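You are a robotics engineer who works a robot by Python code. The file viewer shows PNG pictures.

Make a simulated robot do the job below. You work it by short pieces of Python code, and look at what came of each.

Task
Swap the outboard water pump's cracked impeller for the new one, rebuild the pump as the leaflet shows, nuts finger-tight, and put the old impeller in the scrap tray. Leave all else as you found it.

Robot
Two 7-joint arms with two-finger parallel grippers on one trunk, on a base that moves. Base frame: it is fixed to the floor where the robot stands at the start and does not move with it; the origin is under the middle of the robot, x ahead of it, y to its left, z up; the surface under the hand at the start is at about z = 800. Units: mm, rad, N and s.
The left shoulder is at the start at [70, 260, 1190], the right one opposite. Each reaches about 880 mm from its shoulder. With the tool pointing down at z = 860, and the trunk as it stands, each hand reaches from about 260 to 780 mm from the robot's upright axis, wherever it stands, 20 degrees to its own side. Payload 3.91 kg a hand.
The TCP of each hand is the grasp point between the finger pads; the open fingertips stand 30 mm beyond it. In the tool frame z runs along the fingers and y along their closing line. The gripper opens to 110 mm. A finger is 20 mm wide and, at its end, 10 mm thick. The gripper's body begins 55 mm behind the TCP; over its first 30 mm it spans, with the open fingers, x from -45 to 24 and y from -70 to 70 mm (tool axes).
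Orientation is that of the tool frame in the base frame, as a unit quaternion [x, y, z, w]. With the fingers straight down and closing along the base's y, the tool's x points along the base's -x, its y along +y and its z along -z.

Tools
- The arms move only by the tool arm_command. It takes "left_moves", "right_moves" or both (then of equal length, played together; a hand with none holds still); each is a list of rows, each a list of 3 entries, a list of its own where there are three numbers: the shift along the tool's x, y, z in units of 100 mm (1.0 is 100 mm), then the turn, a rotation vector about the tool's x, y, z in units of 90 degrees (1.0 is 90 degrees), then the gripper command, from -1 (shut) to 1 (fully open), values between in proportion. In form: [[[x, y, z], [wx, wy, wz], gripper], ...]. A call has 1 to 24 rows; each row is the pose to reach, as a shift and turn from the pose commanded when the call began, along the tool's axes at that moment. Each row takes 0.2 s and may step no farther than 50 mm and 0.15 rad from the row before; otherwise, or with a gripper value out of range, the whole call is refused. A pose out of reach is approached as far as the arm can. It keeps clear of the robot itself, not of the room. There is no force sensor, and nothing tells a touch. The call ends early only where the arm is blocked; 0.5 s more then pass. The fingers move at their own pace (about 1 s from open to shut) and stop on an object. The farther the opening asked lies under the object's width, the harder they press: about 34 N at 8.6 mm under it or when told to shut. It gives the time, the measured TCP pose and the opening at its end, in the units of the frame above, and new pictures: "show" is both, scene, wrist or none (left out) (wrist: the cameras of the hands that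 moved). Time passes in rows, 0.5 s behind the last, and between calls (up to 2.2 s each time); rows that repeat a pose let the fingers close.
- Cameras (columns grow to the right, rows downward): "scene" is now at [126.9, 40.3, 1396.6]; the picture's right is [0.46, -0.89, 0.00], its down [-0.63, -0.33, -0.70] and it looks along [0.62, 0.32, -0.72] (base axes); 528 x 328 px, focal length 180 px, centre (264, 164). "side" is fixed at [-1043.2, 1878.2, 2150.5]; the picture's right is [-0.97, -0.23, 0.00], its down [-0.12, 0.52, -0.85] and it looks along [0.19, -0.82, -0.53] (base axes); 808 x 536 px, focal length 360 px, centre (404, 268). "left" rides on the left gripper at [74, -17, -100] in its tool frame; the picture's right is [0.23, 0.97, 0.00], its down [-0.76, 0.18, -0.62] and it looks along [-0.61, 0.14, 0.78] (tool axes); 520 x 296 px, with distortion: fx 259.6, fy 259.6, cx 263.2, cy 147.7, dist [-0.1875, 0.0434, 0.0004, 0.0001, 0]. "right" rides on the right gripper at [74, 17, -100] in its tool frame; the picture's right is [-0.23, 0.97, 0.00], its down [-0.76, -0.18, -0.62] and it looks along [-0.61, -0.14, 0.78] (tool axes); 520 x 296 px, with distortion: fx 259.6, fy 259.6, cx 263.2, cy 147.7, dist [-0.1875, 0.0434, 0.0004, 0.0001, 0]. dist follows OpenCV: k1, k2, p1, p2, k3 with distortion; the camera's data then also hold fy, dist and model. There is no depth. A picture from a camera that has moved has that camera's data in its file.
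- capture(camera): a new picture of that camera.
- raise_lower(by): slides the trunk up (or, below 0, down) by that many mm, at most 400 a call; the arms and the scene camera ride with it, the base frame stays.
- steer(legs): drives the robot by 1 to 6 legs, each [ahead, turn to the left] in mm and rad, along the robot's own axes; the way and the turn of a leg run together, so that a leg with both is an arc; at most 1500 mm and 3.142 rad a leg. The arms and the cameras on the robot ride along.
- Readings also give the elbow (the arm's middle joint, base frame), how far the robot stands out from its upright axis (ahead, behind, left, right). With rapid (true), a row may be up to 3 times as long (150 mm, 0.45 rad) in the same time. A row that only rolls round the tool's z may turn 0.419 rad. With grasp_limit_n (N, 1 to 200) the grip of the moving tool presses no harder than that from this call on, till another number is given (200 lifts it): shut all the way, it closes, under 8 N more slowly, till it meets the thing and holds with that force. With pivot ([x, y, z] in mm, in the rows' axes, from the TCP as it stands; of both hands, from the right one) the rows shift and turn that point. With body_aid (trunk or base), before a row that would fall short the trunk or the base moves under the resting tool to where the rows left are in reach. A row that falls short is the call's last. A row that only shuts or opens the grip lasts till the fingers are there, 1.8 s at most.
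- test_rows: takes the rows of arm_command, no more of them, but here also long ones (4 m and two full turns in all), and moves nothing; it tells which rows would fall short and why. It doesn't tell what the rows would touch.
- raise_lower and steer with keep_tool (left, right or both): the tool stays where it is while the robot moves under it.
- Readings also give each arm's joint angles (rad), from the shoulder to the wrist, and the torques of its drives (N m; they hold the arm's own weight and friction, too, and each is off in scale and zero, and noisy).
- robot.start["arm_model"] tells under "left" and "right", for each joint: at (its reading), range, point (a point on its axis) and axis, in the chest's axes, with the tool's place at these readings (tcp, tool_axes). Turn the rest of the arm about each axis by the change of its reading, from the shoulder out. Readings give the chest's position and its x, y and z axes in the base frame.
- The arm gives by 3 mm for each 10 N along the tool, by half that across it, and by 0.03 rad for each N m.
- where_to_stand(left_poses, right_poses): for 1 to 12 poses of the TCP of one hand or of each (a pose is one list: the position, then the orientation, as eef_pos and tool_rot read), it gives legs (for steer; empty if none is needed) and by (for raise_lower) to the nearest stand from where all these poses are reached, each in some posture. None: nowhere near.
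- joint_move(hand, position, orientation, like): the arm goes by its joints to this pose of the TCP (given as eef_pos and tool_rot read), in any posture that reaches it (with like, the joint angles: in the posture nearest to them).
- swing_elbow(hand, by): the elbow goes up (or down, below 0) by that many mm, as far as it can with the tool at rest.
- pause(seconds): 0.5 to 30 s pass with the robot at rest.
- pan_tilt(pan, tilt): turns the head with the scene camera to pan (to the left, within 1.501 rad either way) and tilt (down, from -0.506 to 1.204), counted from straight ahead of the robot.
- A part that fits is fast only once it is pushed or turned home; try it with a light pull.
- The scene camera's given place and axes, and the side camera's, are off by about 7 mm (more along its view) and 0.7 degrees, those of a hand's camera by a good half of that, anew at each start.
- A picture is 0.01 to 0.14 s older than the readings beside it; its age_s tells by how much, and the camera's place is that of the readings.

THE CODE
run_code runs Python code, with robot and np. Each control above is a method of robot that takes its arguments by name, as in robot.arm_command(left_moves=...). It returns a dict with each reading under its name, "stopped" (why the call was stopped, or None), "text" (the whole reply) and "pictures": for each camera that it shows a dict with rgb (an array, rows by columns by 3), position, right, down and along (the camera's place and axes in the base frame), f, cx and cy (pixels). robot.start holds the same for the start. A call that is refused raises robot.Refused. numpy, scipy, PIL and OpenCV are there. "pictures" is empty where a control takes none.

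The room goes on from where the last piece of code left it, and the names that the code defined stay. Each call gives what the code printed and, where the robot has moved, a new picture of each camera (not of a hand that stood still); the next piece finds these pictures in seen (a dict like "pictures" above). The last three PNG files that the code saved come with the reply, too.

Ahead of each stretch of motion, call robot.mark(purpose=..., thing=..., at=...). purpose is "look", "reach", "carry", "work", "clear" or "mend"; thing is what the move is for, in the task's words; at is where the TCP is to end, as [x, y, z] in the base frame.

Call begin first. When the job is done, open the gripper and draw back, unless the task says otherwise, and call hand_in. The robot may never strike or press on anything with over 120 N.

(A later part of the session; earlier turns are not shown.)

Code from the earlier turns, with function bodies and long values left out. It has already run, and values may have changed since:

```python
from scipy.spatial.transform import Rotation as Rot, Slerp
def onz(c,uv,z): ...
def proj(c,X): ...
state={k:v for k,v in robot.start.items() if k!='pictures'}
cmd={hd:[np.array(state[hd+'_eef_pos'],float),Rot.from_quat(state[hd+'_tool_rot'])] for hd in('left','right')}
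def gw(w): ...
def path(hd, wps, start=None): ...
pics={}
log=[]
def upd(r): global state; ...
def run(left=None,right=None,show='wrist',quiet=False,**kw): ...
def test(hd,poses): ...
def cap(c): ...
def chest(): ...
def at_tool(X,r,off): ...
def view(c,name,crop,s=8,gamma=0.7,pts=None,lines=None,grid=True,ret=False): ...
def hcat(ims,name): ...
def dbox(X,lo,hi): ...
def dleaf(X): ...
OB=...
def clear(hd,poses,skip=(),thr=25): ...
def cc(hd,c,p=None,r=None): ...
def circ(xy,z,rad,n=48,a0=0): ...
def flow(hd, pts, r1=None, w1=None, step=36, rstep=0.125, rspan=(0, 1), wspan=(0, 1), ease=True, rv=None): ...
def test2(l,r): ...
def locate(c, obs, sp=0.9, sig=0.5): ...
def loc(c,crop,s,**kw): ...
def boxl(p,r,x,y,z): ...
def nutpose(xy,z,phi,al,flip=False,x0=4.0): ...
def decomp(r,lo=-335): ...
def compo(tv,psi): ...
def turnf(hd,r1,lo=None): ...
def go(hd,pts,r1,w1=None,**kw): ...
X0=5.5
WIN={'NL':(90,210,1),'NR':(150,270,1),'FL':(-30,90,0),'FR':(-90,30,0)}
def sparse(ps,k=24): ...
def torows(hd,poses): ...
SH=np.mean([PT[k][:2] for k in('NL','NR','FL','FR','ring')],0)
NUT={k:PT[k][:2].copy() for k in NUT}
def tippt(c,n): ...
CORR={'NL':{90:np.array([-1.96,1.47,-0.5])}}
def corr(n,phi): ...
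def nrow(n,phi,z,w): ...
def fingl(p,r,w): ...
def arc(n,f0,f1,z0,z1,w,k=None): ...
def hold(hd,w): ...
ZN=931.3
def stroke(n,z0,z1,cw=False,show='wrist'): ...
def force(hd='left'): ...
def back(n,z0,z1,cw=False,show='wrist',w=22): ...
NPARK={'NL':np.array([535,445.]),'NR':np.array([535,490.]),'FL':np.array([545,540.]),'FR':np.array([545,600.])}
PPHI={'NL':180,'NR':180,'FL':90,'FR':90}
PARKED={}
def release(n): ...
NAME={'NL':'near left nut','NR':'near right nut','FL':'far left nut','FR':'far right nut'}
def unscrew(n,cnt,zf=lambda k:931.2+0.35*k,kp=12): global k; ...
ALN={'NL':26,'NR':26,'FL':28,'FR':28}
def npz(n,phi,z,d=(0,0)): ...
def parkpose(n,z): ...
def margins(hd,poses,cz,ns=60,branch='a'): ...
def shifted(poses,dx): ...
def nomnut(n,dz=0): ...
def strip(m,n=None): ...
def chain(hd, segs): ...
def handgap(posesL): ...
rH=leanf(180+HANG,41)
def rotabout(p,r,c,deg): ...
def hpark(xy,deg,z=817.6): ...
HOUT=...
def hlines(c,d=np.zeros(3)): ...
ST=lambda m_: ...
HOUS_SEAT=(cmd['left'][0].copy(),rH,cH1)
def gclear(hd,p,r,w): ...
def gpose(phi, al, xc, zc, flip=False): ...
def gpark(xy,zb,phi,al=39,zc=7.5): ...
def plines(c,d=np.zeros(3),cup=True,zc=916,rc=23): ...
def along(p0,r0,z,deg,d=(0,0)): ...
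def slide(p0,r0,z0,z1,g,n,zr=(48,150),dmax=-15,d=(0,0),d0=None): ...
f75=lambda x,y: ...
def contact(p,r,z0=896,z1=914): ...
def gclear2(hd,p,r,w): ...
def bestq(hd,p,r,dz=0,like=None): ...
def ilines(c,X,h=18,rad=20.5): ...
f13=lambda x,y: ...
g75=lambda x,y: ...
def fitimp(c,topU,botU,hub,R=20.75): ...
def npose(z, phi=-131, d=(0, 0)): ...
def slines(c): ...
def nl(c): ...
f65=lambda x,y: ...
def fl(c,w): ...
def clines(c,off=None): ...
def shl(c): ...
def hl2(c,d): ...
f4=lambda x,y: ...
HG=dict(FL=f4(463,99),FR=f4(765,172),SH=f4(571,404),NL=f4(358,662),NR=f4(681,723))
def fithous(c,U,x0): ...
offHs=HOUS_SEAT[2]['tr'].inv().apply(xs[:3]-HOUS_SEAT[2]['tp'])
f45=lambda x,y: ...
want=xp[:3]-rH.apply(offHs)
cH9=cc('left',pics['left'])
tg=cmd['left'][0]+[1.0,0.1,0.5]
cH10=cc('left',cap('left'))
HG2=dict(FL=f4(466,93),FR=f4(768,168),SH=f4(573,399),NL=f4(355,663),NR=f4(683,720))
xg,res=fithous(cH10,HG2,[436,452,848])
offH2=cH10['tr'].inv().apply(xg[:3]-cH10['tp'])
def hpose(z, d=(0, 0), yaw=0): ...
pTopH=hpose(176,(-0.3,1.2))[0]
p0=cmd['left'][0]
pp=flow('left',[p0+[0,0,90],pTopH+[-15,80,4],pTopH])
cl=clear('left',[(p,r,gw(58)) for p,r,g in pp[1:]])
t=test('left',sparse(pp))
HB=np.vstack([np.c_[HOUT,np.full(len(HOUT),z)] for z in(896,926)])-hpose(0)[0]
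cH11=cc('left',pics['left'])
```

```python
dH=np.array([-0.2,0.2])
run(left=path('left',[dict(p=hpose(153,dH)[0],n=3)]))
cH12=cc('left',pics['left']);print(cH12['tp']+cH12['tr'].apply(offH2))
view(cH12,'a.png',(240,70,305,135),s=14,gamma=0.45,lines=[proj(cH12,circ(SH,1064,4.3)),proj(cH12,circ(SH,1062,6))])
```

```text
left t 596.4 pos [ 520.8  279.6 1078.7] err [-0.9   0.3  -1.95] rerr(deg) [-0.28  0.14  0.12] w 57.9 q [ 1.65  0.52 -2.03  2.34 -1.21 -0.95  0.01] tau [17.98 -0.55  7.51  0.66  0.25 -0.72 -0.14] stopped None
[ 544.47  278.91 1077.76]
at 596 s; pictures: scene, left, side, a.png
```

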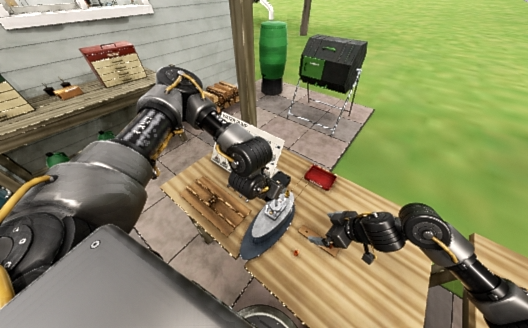

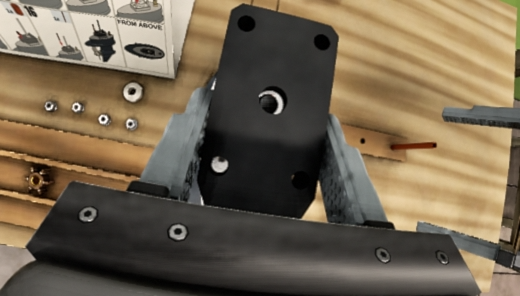

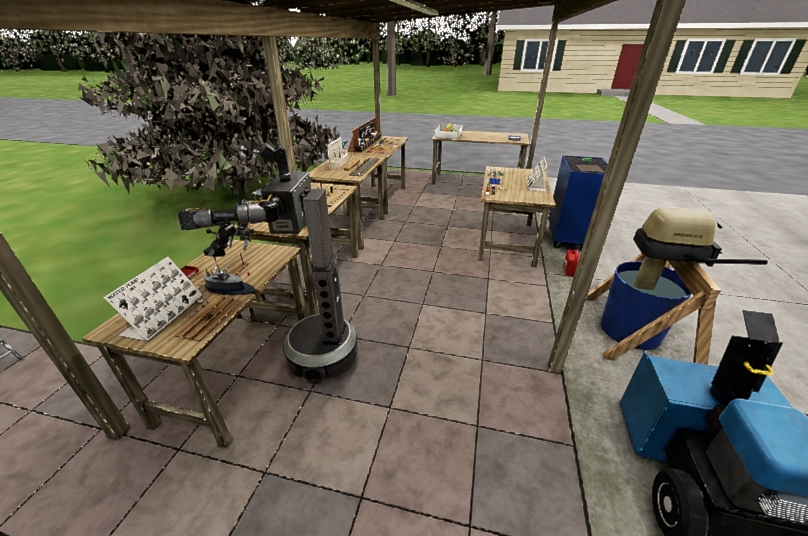

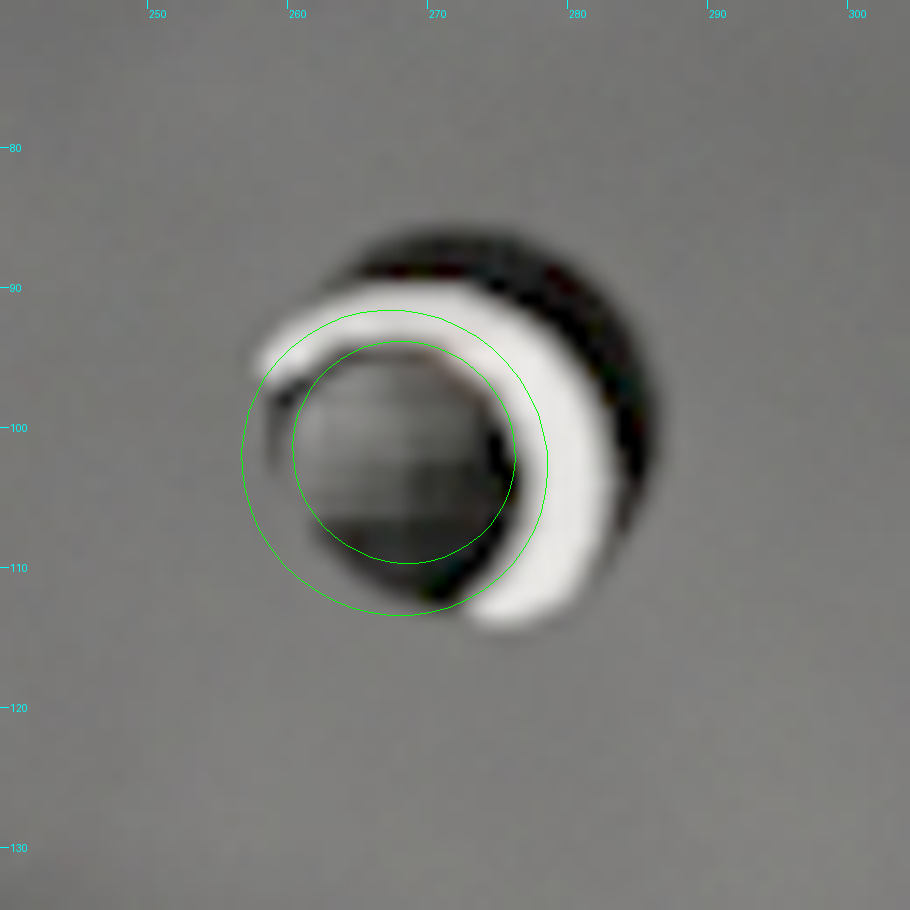

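```python
dH=dH+[0.9,0.5]
run(left=path('left',[dict(p=hpose(151,dH)[0],n=1),dict(p=hpose(138,dH)[0],n=3)]),show='none')
e=np.array(state['left_eef_pos'])-cmd['left'][0]
assert e[2]<1.0 and state['left_joint torques'][0]>14.5
run(left=flow('left',[hpose(50,dH)[0]],step=26))
cH13=cc('left',pics['left']);print(cH13['tp']+cH13['tr'].apply(offH2))
view(cH13,'a.png',(195,0,345,200),s=5.2,gamma=0.5,lines=[proj(cH13,circ(NUT[n],939.4,3.2)) for n in NUT])
cR=cc('right',cap('right'));view(cR,'b.png',(245,95,345,160),s=10,gamma=0.5,lines=[proj(cR,circ(NUT[n],939.4,3.2)) for n in NUT]+hl2(cR,cH13['tp']-hpose(0)[0]))
```

```text
left t 597.6 pos [ 524.2  280.7 1065.8] err [1.6  0.9  0.15] rerr(deg) [-0.24  0.14  0.01] w 57.9 q [ 1.61  0.53 -2.04  2.31 -1.16 -0.98 -0.06] tau [17.66 -0.5   7.37  0.31  0.37 -0.63 -0.08] stopped None
left t 598.9 pos [521.7 278.9 978.9] err [-0.9  -0.9   1.25] rerr(deg) [-0.24  0.14  0.01] w 57.9 q [ 1.33  0.64 -2.03  2.13 -0.65 -1.11 -0.69] tau [17.85  0.83  7.16  2.46  1.11 -0.43 -0.1 ] stopped None
[546.01 278.18 977.38]
at 599 s; pictures: scene, left, side, a.png, b.png
```

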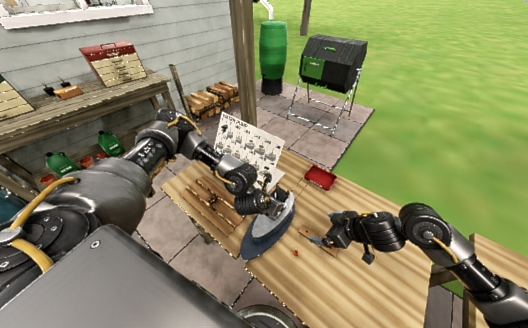

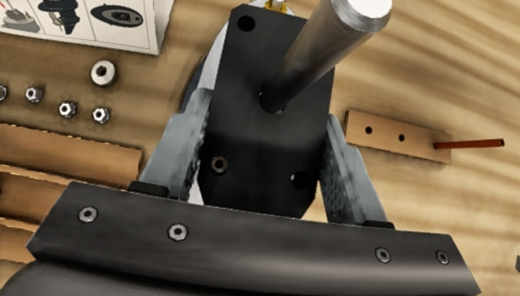

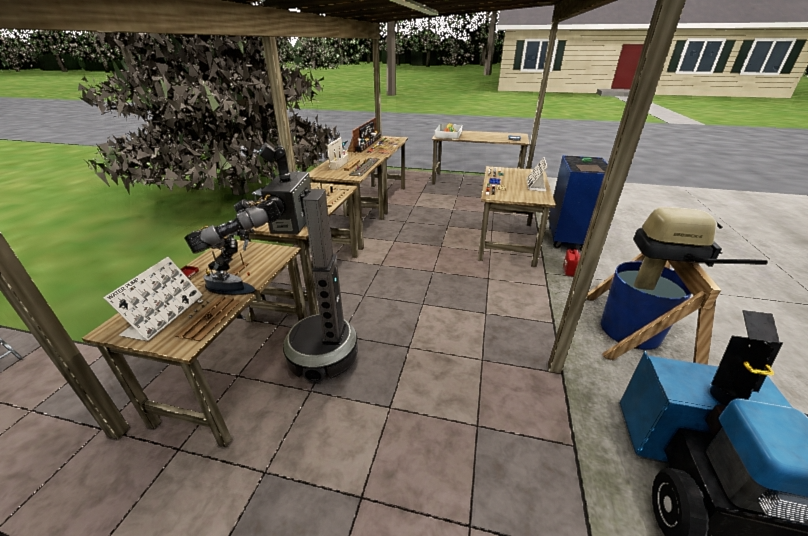

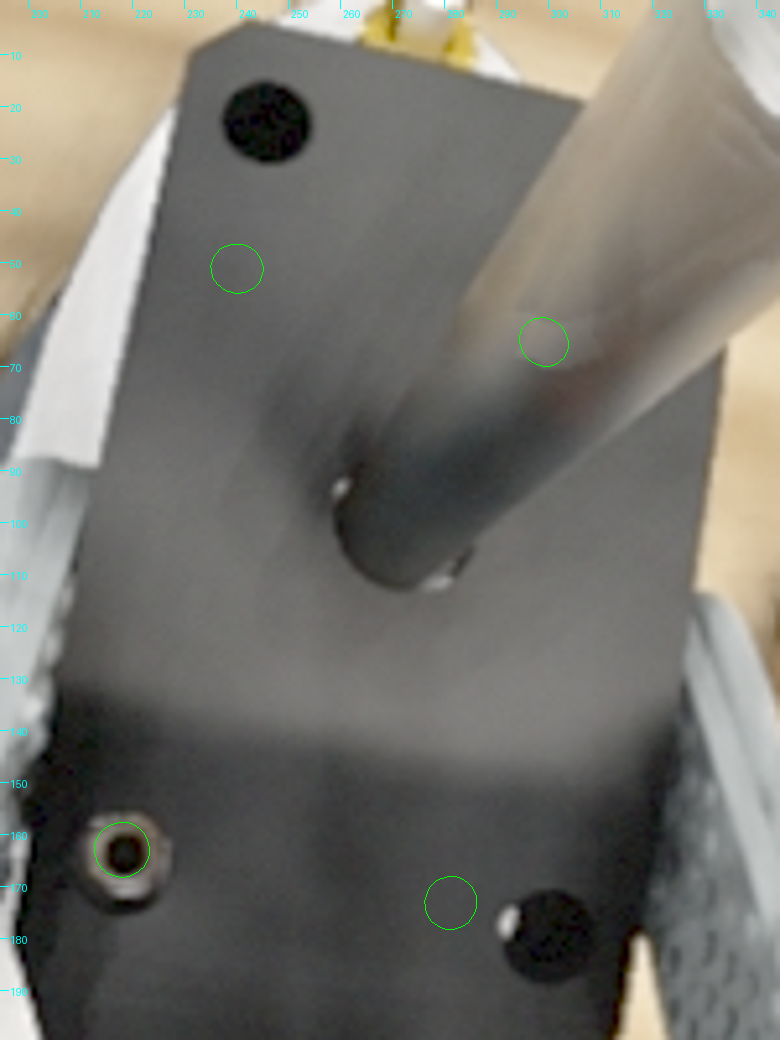

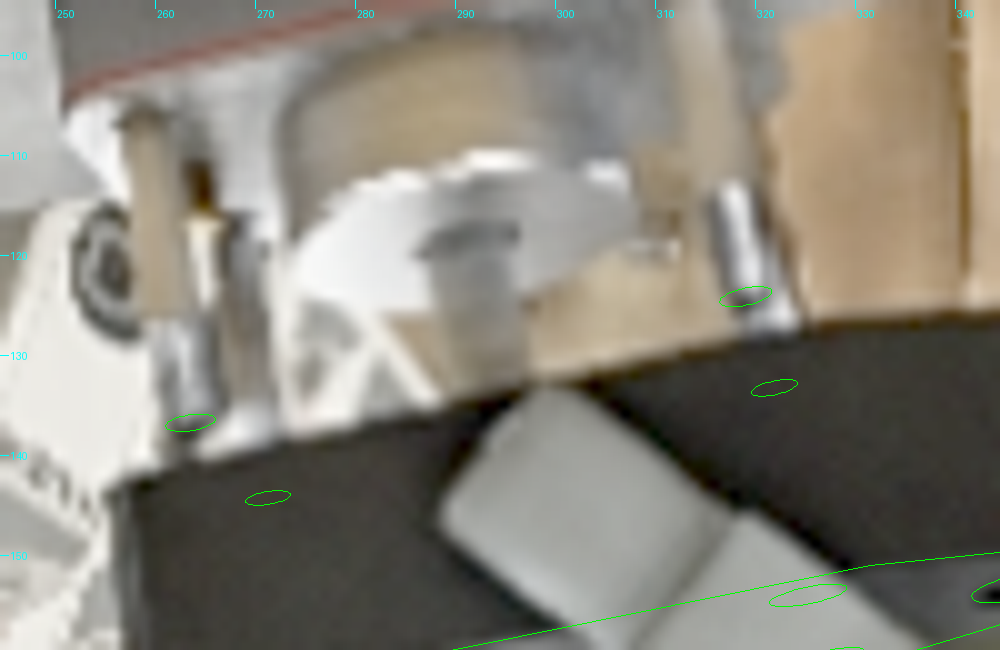

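```python
s_=onz(cH13,(195+124/5.2-0.5,853/5.2-0.5),939.4);zt=(cH13['tp']+cH13['tr'].apply(offH2))[2]
h_=onz(cH13,(195+123/5.2-0.5,862/5.2-0.5),zt);print('stud',s_,'hole',h_)
e=(s_-h_)[:2];print(e)
dH=dH+np.clip(0.6*e,-0.7,0.7)+[0,0.3]
robot.mark(purpose='work',thing='pump housing',at=[float(v) for v in hpose(0)[0]])
run(left=path('left',[dict(p=hpose(45,dH)[0],n=1),dict(p=hpose(36,dH)[0],n=4)]))
cH14=cc('left',pics['left']);print(cH14['tp']+cH14['tr'].apply(offH2))
view(cH14,'a.png',(195,0,345,200),s=5.2,gamma=0.5,lines=[proj(cH14,circ(NUT[n],939.4,3.2)) for n in NUT])
```

```text
stud [509.86 298.94 939.4 ] hole [510.54 298.32 977.38]
[-0.69  0.62]
left t 600.5 pos [522.5 280.1 962.7] err [ 0.32 -0.38 -0.95] rerr(deg) [-0.24  0.14  0.01] w 57.9 q [ 1.3   0.65 -2.06  2.1  -0.51 -1.11 -0.82] tau [17.18  0.19  7.37  2.06  1.24 -0.44 -0.11] stopped None
[546.   278.92 961.  ]
at 600 s; pictures: scene, left, side, a.png
```

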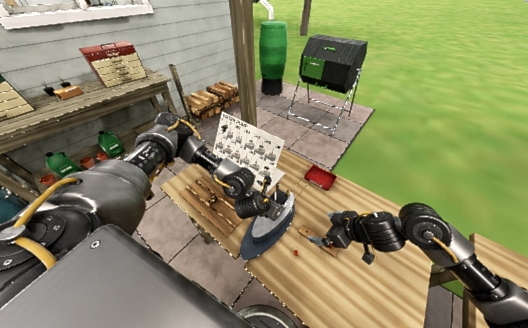

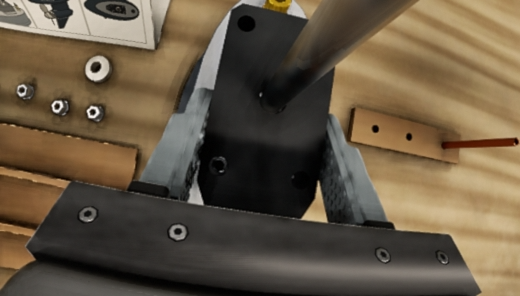

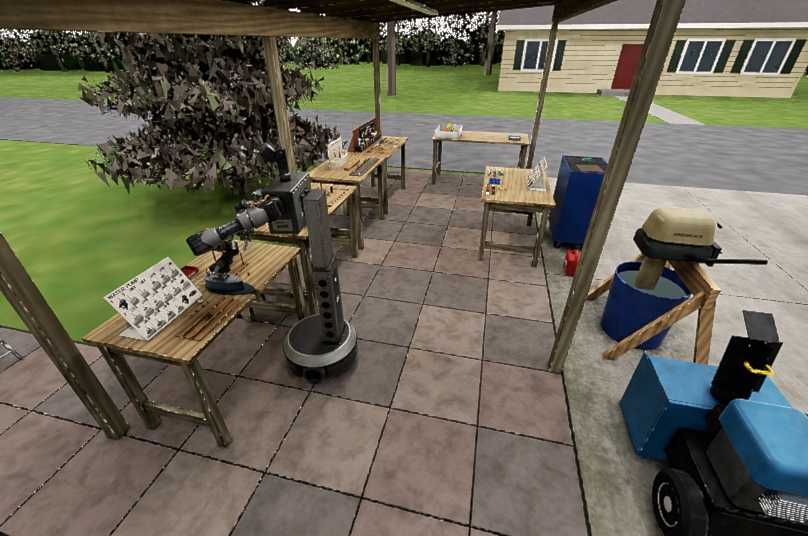

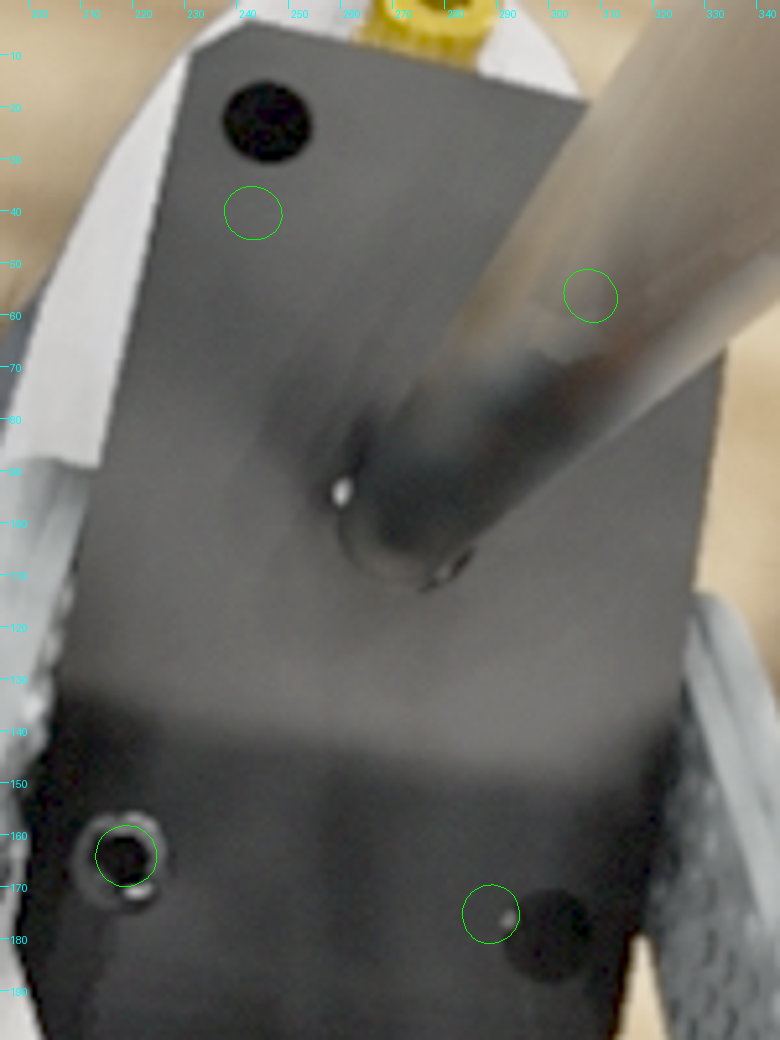

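```python
dH=dH+[0,-0.3]
run(left=path('left',[dict(p=hpose(23,dH)[0],n=2),dict(p=hpose(14,dH)[0],n=4)]))
cH15=cc('left',pics['left']);print(cH15['tp']+cH15['tr'].apply(offH2))
view(cH15,'a.png',(195,0,345,200),s=5.2,gamma=0.5,lines=[proj(cH15,circ(NUT[n],939.4,3.2)) for n in NUT])
cR=cc('right',cap('right'));view(cR,'b.png',(245,80,345,150),s=10,gamma=0.5)
```

```text
left t 602.0 pos [521.3 279.9 941.5] err [-0.88 -0.28 -0.15] rerr(deg) [-0.24 -0.11  0.01] w 57.9 q [ 1.26  0.65 -2.11  2.05 -0.31 -1.11 -0.98] tau [15.78  0.97  6.56  3.11  0.91  0.09 -0.09] stopped None
[544.69 279.09 939.53]
at 602 s; pictures: scene, left, side, a.png, b.png
```

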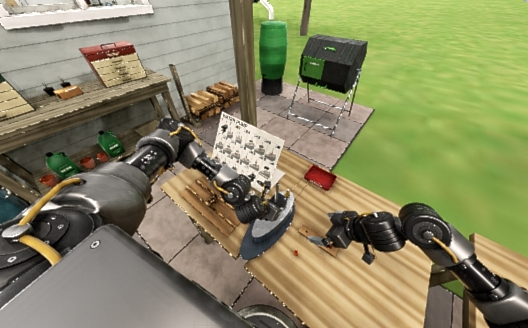

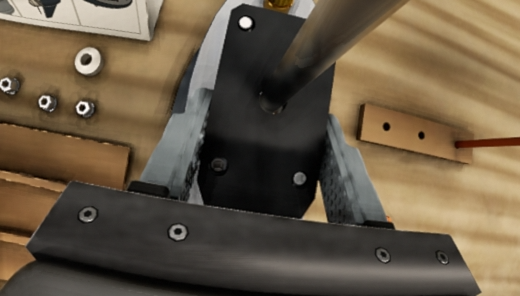

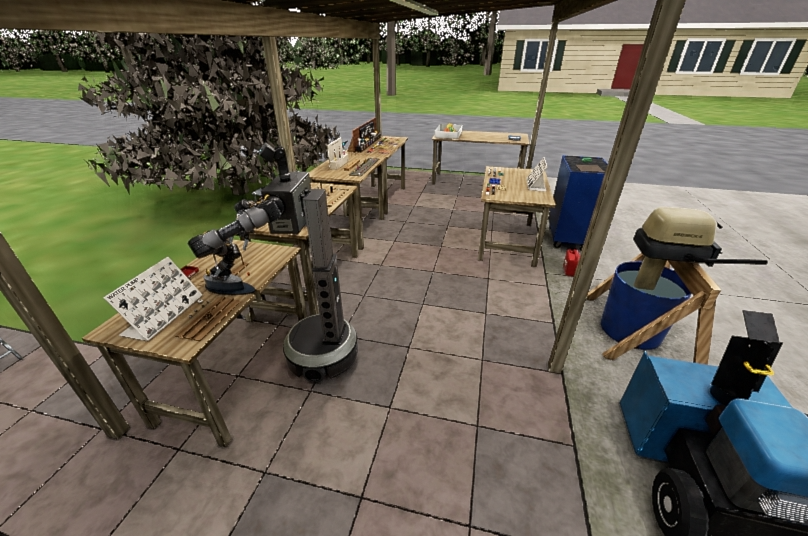

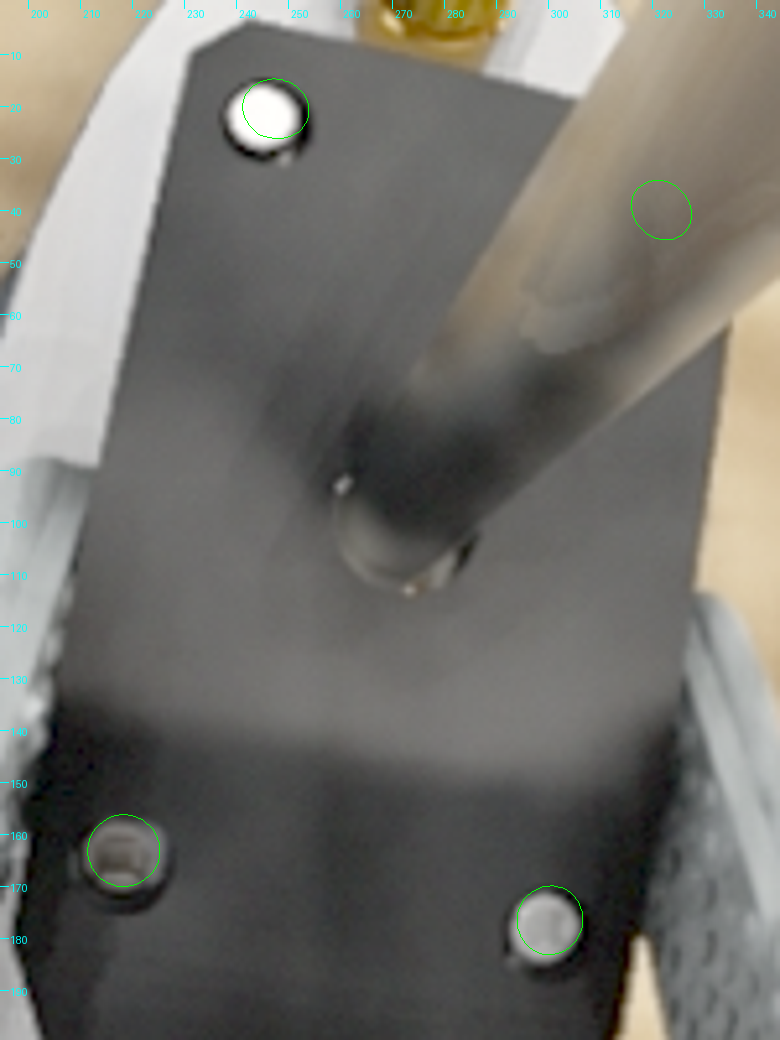

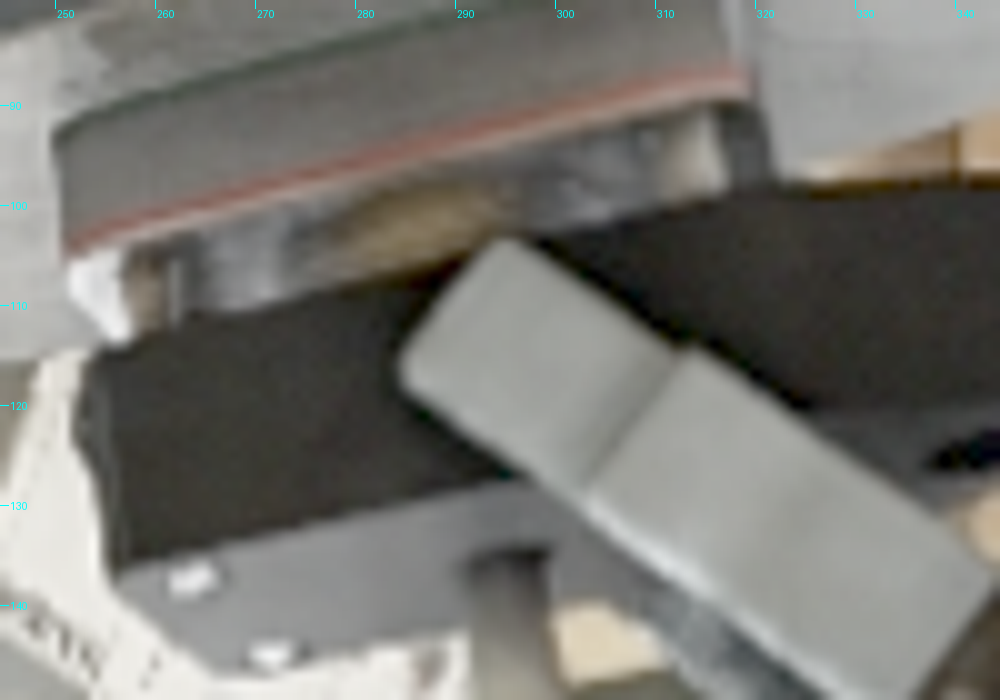

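```python
dH=dH+[0.3,0.2]
run(left=path('left',[dict(p=hpose(9,dH)[0],n=1),dict(p=hpose(3,dH)[0],n=3)]),show='none')
e=np.array(state['left_eef_pos'])-cmd['left'][0]
assert e[2]<2.0 and state['left_joint torques'][0]>13
run(left=path('left',[dict(p=hpose(-3.5,dH)[0],n=3)]))
cH16=cc('left',pics['left']);print(cH16['tp']+cH16['tr'].apply(offH2))
hcat([view(c,'',(195,0,345,200),s=3.6,gamma=0.5,ret=True) for c in(HOUS_SEAT[2],cH16)],'a.png')
cR=cc('right',cap('right'));view(cR,'b.png',(245,75,345,145),s=10,gamma=0.5,lines=hl2(cR,np.zeros(3))[:1])
```

```text
left t 603.0 pos [520.8 280.  930.8] err [-1.68 -0.38  0.15] rerr(deg) [-0.32  0.14  0.23] w 57.9 q [ 1.24  0.64 -2.13  2.02 -0.24 -1.1  -1.02] tau [16.79  0.5   6.96  2.7   1.42 -0.14 -0.1 ] stopped None
left t 603.9 pos [523.7 278.9 928.2] err [ 1.22 -1.48  4.05] rerr(deg) [-0.24 -0.22  0.01] w 57.9 q [ 1.24  0.64 -2.15  2.01 -0.2  -1.1  -1.05] tau [12.51  1.72  3.95  1.99  0.53  0.55 -0.05] stopped None
[546.2  278.67 925.85]
at 604 s; pictures: scene, left, side, a.png, b.png
```

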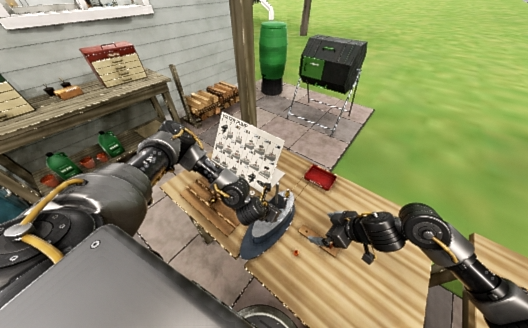

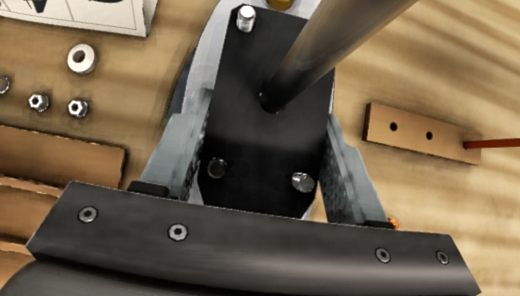

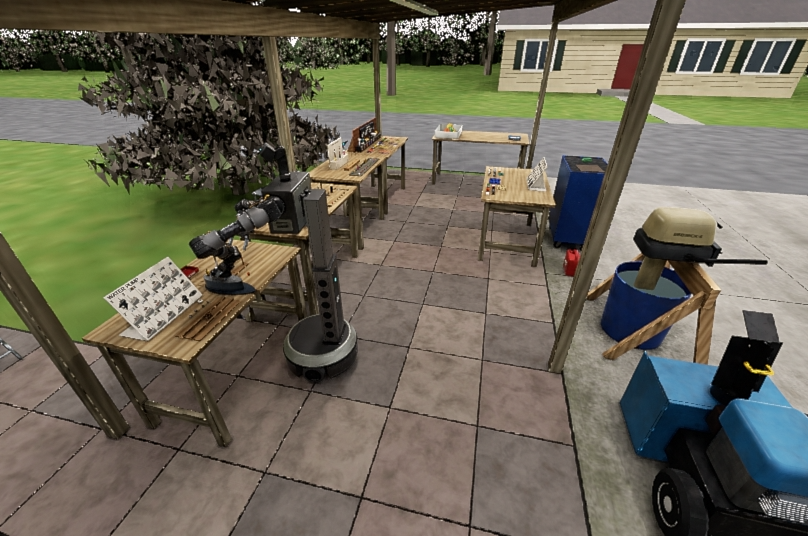

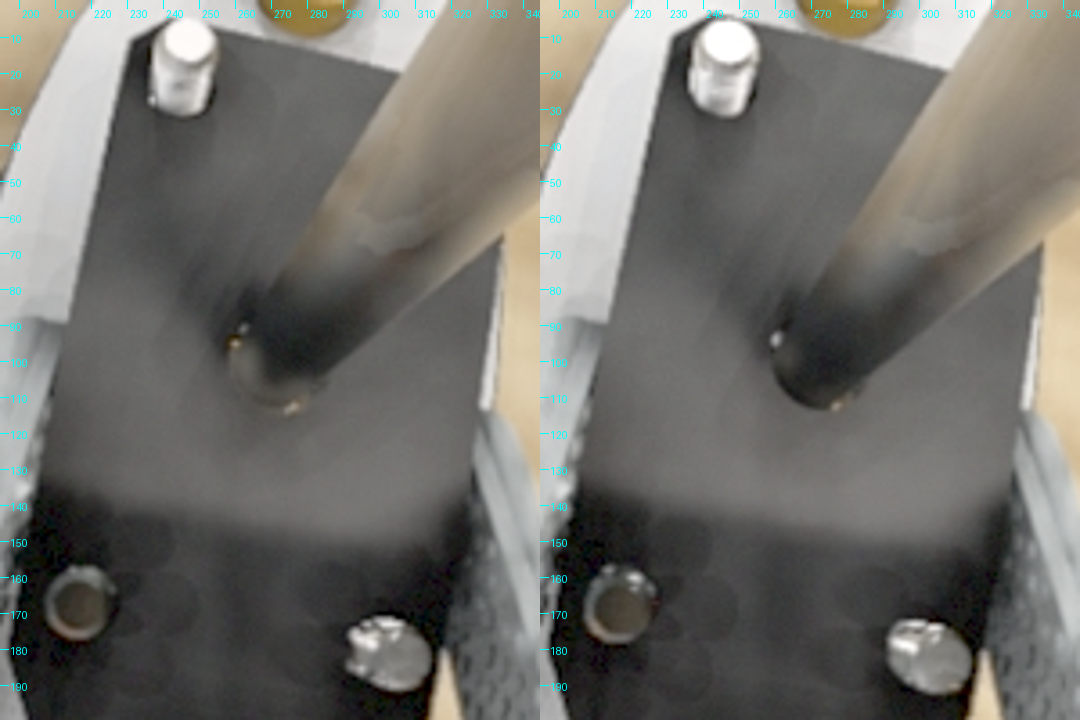

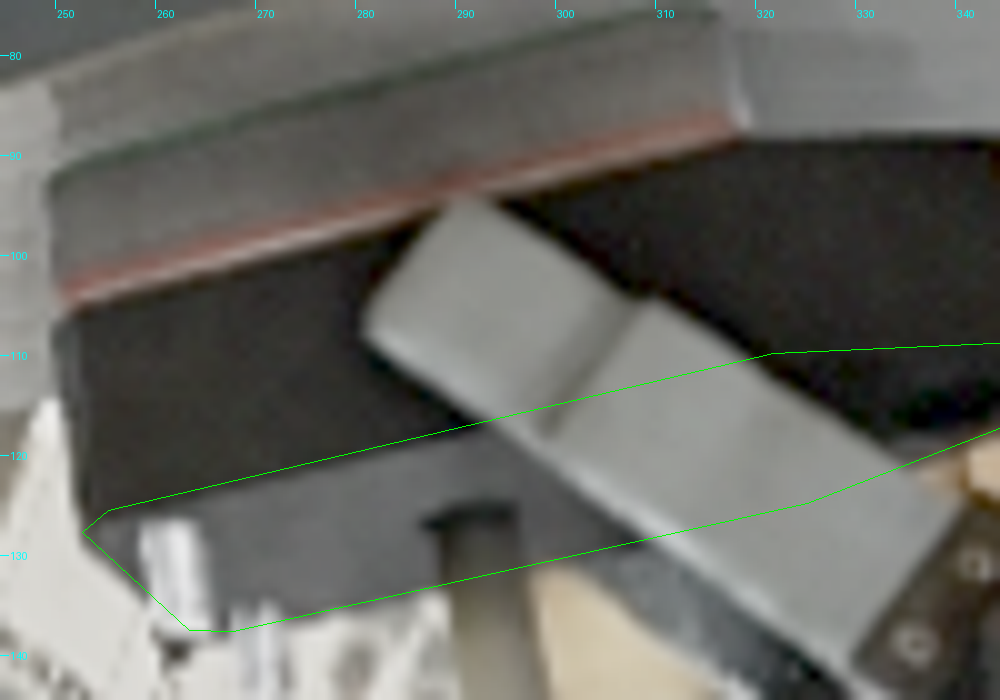

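```python
robot.mark(purpose='clear',thing='pump housing',at=[float(v) for v in hpose(45)[0]-[30,0,0]])
tg=hpose(-0.3,dH)[0]
run(left=[(tg,rH,-1.0),(tg,rH,gw(68))])
OB.pop('cup',None);OB['hous']=lambda X:dbox(X,[467,249,880],[592,310,926])
print(WIN,ALN,X0,ZN,PPHI,NPARK,NAME)
for n in CORR: print(n,{k:np.round(v,1).tolist() for k,v in CORR[n].items()})
for n in PARKED: print(n,PARKED[n][0],PARKED[n][2]['tp'])
```

```text
left t 604.5 pos [521.7 281.4 926. ] err [-0.78  1.02 -1.35] rerr(deg) [-0.24 -0.22  0.01] w 67.8 q [ 1.24  0.64 -2.15  2.01 -0.19 -1.1  -1.06] tau [16.02  1.5   5.88  2.49  1.21  0.04 -0.1 ] stopped None
{'NL': (90, 210, 1), 'NR': (150, 270, 1), 'FL': (-30, 90, 0), 'FR': (-90, 30, 0)} {'NL': 26, 'NR': 26, 'FL': 28, 'FR': 28} 5.5 931.3 {'NL': 180, 'NR': 180, 'FL': 90, 'FR': 140} {'NL': array([535., 445.]), 'NR': array([535., 490.]), 'FL': array([545., 540.]), 'FR': array([542., 588.])} {'NL': 'near left nut', 'NR': 'near right nut', 'FL': 'far left nut', 'FR': 'far right nut'}
NL {90: [-0.7, 1.0, -0.5], 210: [0.0, 0.0, -0.3]}
NR {150: [0.0, 0.3, 0.0], 270: [0.2, 0.0, 0.0]}
FL {-30: [0.1, 2.2, 0.0], 0: [0.3, 0.9, -0.2], 90: [0.0, 0.3, 0.0]}
FR {-90: [-0.4, 1.2, 0.8], -60: [-0.4, 1.2, 0.8], 30: [0.0, 0.3, 0.0]}
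NL [526.79 445.   832.57] [526.3  444.98 833.12]
NR [526.79 490.   832.57] [526.12 489.39 831.8 ]
FL [545.   549.23 831.87] [547.16 548.34 831.83]
FR [534.93 593.93 833.87] [535.04 591.46 834.99]
at 605 s; pictures: scene, left, side
```

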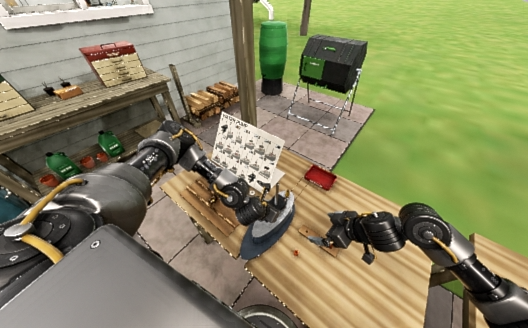

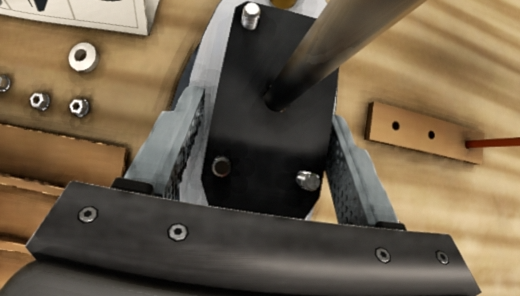

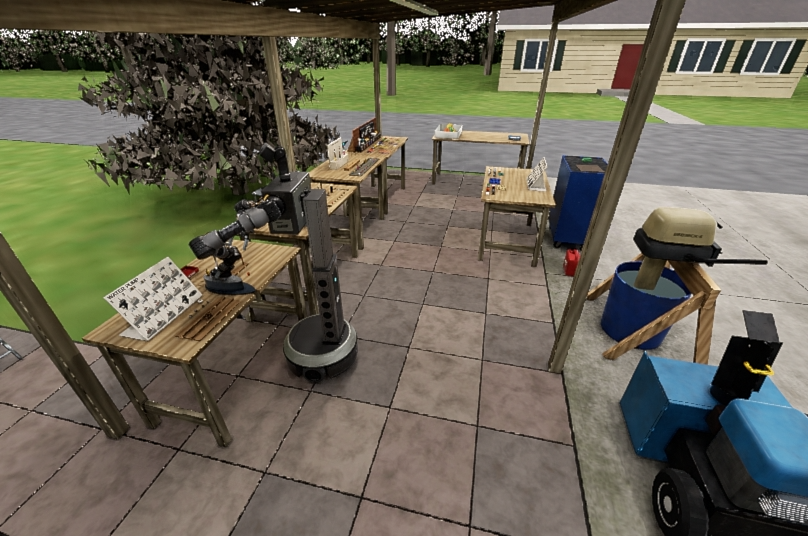

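```python
print(chest()[0])
for c_ in(1277,1320,1362):
    for n in NUT:
        a,b,_=WIN[n];ps=[npz(n,f,932)+(0,) for f in np.linspace(a,b,5)]+[parkpose(n,804)+(0,)]
        m,Q=margins('left',ps,c_,ns=40);print(c_,n,m,Q[:,3])
for nm in ['hpose']: pass
print([(l['t'],np.round(l['left_joint torques'],2).tolist()) for l in log if 'left_joint torques' in l][0])
```

```text
[  74.1    7.8 1371.9]
1277 NL [0.58 0.47 0.32 0.25 0.27 0.71] [1.87 2.05 2.19 2.26 2.21 1.8 ]
1277 NR [0.3  0.25 0.28 0.25 0.23 0.79] [2.21 2.26 2.2  2.04 1.84 1.73]
1277 FL [0.07 0.07 0.22 0.45 0.6  0.48] [0.98 0.84 1.06 1.29 1.56 0.73]
1277 FR [0.2  0.14 0.07 0.11 0.29 0.79] [1.5  1.21 0.94 0.87 1.09 1.19]
1320 NL [0.62 0.53 0.39 0.33 0.28 0.82] [1.81 1.98 2.12 2.18 2.14 1.69]
1320 NR [0.37 0.33 0.27 0.22 0.22 0.86] [2.14 2.18 2.12 1.96 1.77 1.62]
1320 FL [0.08 0.06 0.22 0.47 0.61 0.43] [0.85 0.68 0.97 1.22 1.49 0.47]
1320 FR [0.17 0.14 0.04 0.08 0.3  0.85] [1.42 1.12 0.85 0.74 0.98 1.06]
1362 NL [0.64 0.61 0.48 0.42 0.29 0.94] [1.73 1.9  2.04 2.09 2.04 1.58]
1362 NR [0.46 0.42 0.27 0.22 0.21 0.98] [2.05 2.09 2.03 1.87 1.68 1.5 ]
1362 FL [ 0.03 -1.    0.25  0.47  0.61  0.24] [0.65 0.6  0.78 1.11 1.4  0.28]
1362 FR [ 0.19  0.14  0.01 -1.    0.27  0.86] [1.32 0.99 0.55 0.61 0.86 0.9 ]
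(2.1, [21.25, 6.77, 3.66, -6.08, 0.87, 0.24, -0.08])
at 605 s; pictures: none, as the robot has not moved
```

```python
n='NL'
p0=cmd['left'][0];pP,rP=parkpose(n,804+25+95)
pp=chain('left',[([p0+[-16,0,42],[485,300,995],[505,400,985],pP],rP,dict(w=23,rspan=(0.45,1),wspan=(0.35,0.9)))])
cl=clear('left',pp);t=test('left',sparse(pp));print(len(pp),t,cl)
assert 'every row' in t and min(v[0] for v in cl.values())>2
robot.mark(purpose='reach',thing='nut',at=[float(v) for v in parkpose(n,804)[0]])
run(left=pp,show='none')
zl=state['left_eef_pos'][2];pr0=np.array(state['right_eef_pos'])
r=upd(robot.raise_lower(by=-95,keep_tool='right'));print(r['stopped'],state['chest position'],state['left_eef_pos'],state['right_eef_pos'],pr0)
cmd['left']=[cmd['left'][0]+[0,0,-95],cmd['left'][1]]
cA=cc('left',cap('left'));print(tippt(cA,n))
view(cA,'a.png',(220,60,320,160),s=8,gamma=0.7,lines=[proj(cA,circ(NPARK[n],800.5,8.3)),proj(cA,circ(NPARK[n],808.8,7,6,30))])
hcat([view(PARKED[m_][2],'',(235,70,305,140),s=4,gamma=0.7,ret=True,lines=nomnut(m_)) for m_ in NUT],'b.png')
```

```text
8 every row is in reach {('fing', 'hous'): (2.6, 0), ('fing', 'sNL'): (11.4, 0), ('fing', 'sNR'): (7.4, 1), ('cam', 'shaft'): (16.0, 0), ('fing', 'shaft'): (23.5, 2)}
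left t 606.5 pos [530.3 446.2 956.6] err [3.51 1.2  3.23] rerr(deg) [-0.03 -0.13  0.11] w 23.3 q [ 1.45  0.94 -2.09  1.86 -0.59 -0.5  -1.03] tau [15.66  0.98  7.52  0.75  1.07  0.02 -0.05] stopped None
None [75.6, 6.1, 1278.0] [529.7, 446.2, 860.9] [533.4, 69.5, 1006.4] [ 533.3   69.1 1005.9]
[537.74 446.23 831.61]
at 609 s; pictures: scene, left, side, a.png, b.png
```

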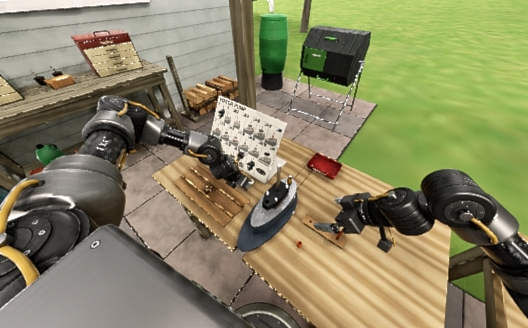

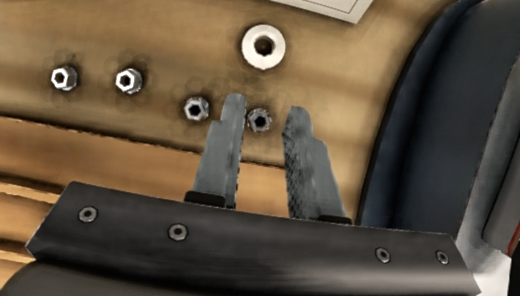

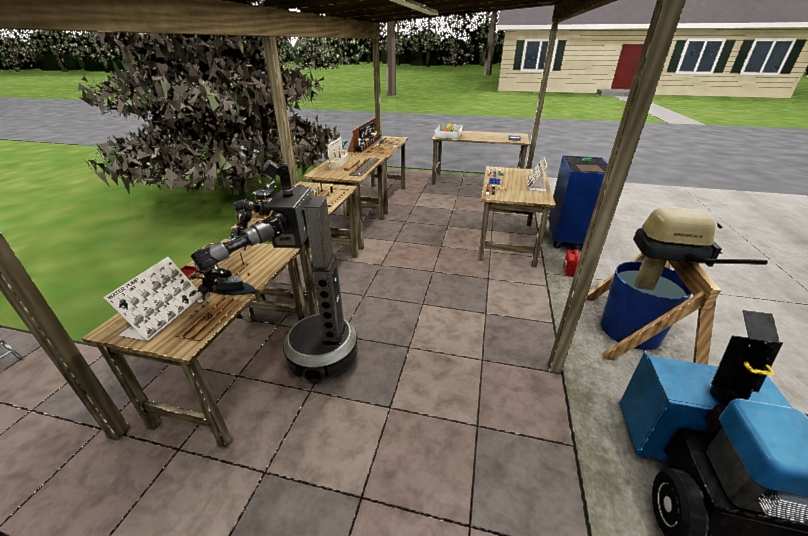

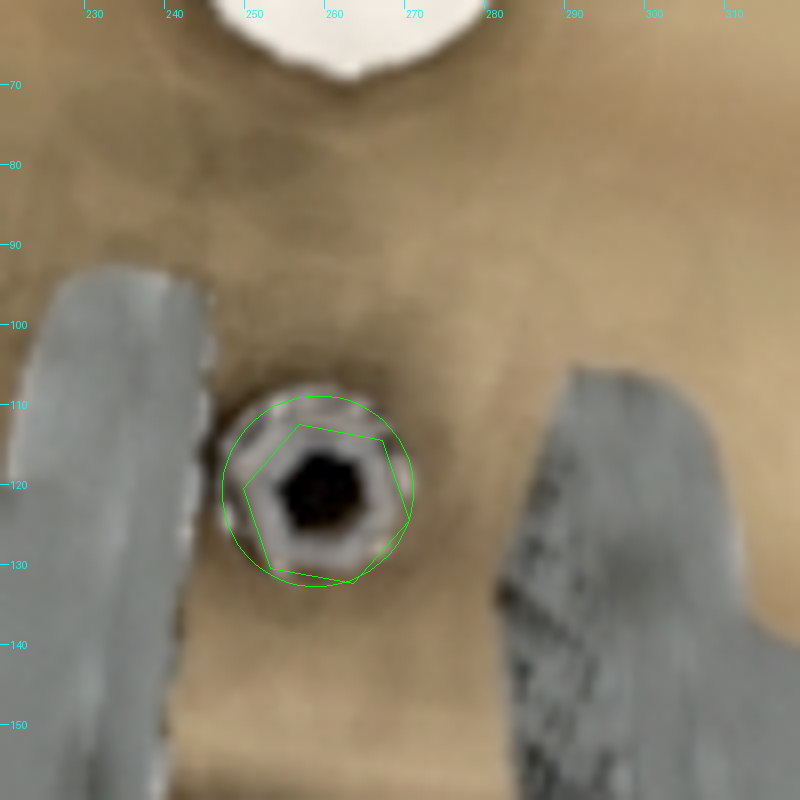

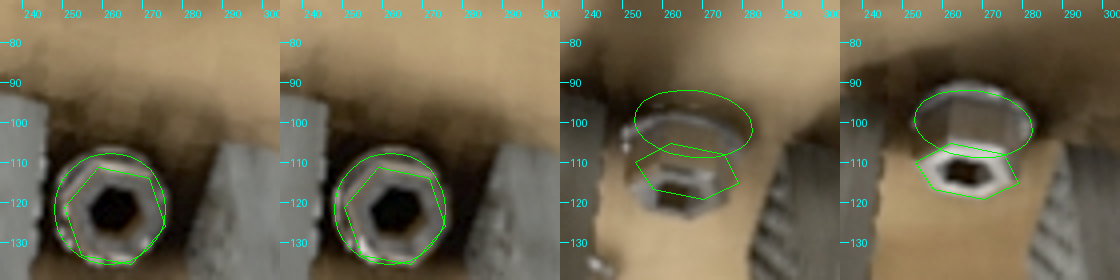

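```python
NB=799.7   # underside of a parked nut
nx=onz(cA,(220+322/8-0.5,60+492/8-0.5),NB+9.3);print(nx)
e=np.r_[nx[:2],NB+5.2]-tippt(cA,n);print(e)
tg=cmd['left'][0]+e+[0.5,0.2,0.8]
run(left=path('left',[dict(p=tg+[0,0,9],n=1),dict(p=tg,n=2)]))
cA2=cc('left',pics['left']);print(tippt(cA2,n))
hcat([view(c,'',(235,85,295,145),s=9,gamma=0.7,ret=True,lines=nomnut(n)) for c in(PARKED[n][2],cA2)],'a.png')
```

```text
[535.98 445.61 809.  ]
[ -1.76  -0.63 -26.71]
left t 609.5 pos [529.3 444.1 835.2] err [ 3.77 -0.47  2.73] rerr(deg) [-0.03 -0.13  0.11] w 23.3 q [ 1.39  0.92 -2.11  1.82 -0.52 -0.52 -1.06] tau [15.65  0.9   6.93  0.51  1.11  0.13 -0.14] stopped None
[536.42 444.13 806.26]
at 610 s; pictures: scene, left, side, a.png
```

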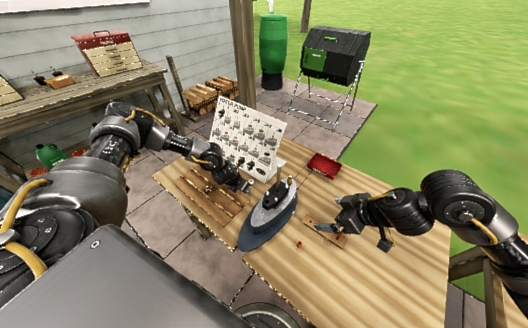

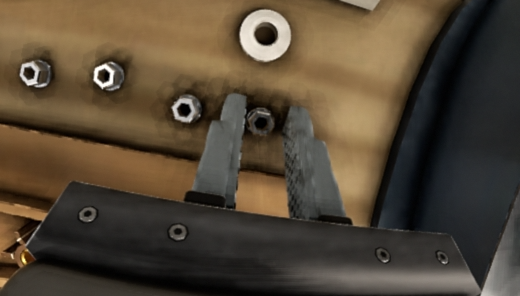

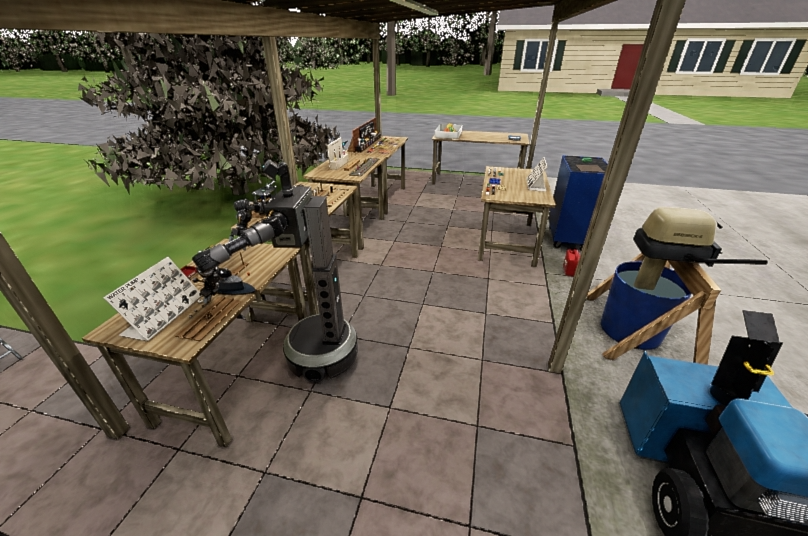

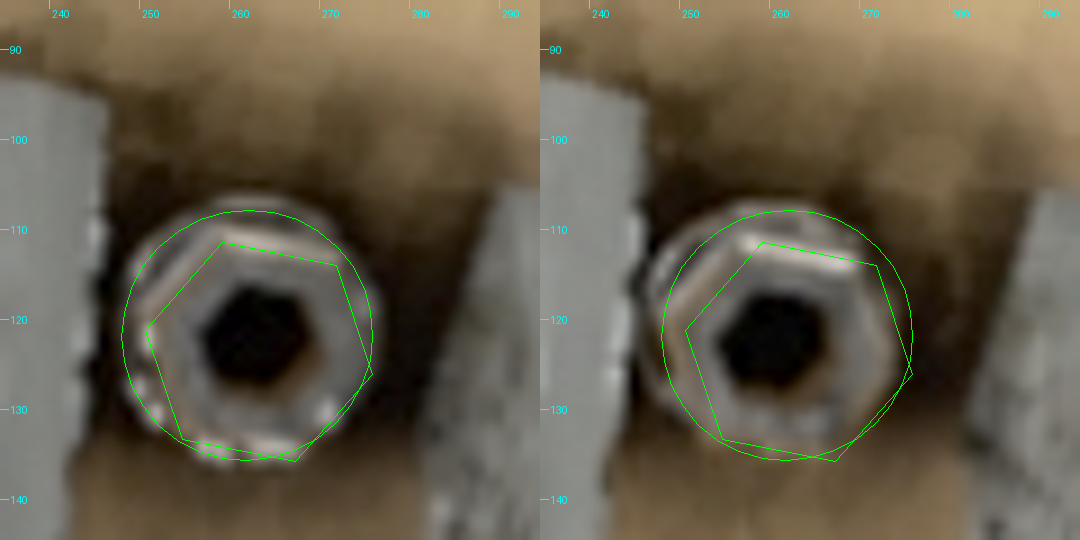

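```python
tg=cmd['left'][0]+[-0.2,1.2,-1.4]
run(left=[(tg,cmd['left'][1],gw(23)),(tg,cmd['left'][1],-1.0)],grasp_limit_n=200)
cA3=cc('left',cap('left'));print(tippt(cA3,n))
hcat([view(c,'',(235,85,295,145),s=9,gamma=0.7,ret=True,lines=nomnut(n)) for c in(PARKED[n][2],cA3)],'a.png')
```

```text
left t 610.4 pos [529.2 445.9 833.8] err [3.87 0.13 2.73] rerr(deg) [ 0.   -0.13 -0.  ] w 12.1 q [ 1.39  0.92 -2.11  1.81 -0.51 -0.52 -1.07] tau [15.84  1.92  6.9   0.73  1.03  0.04 -0.05] stopped None
[535.85 445.24 803.97]
at 610 s; pictures: scene, left, side, a.png
```

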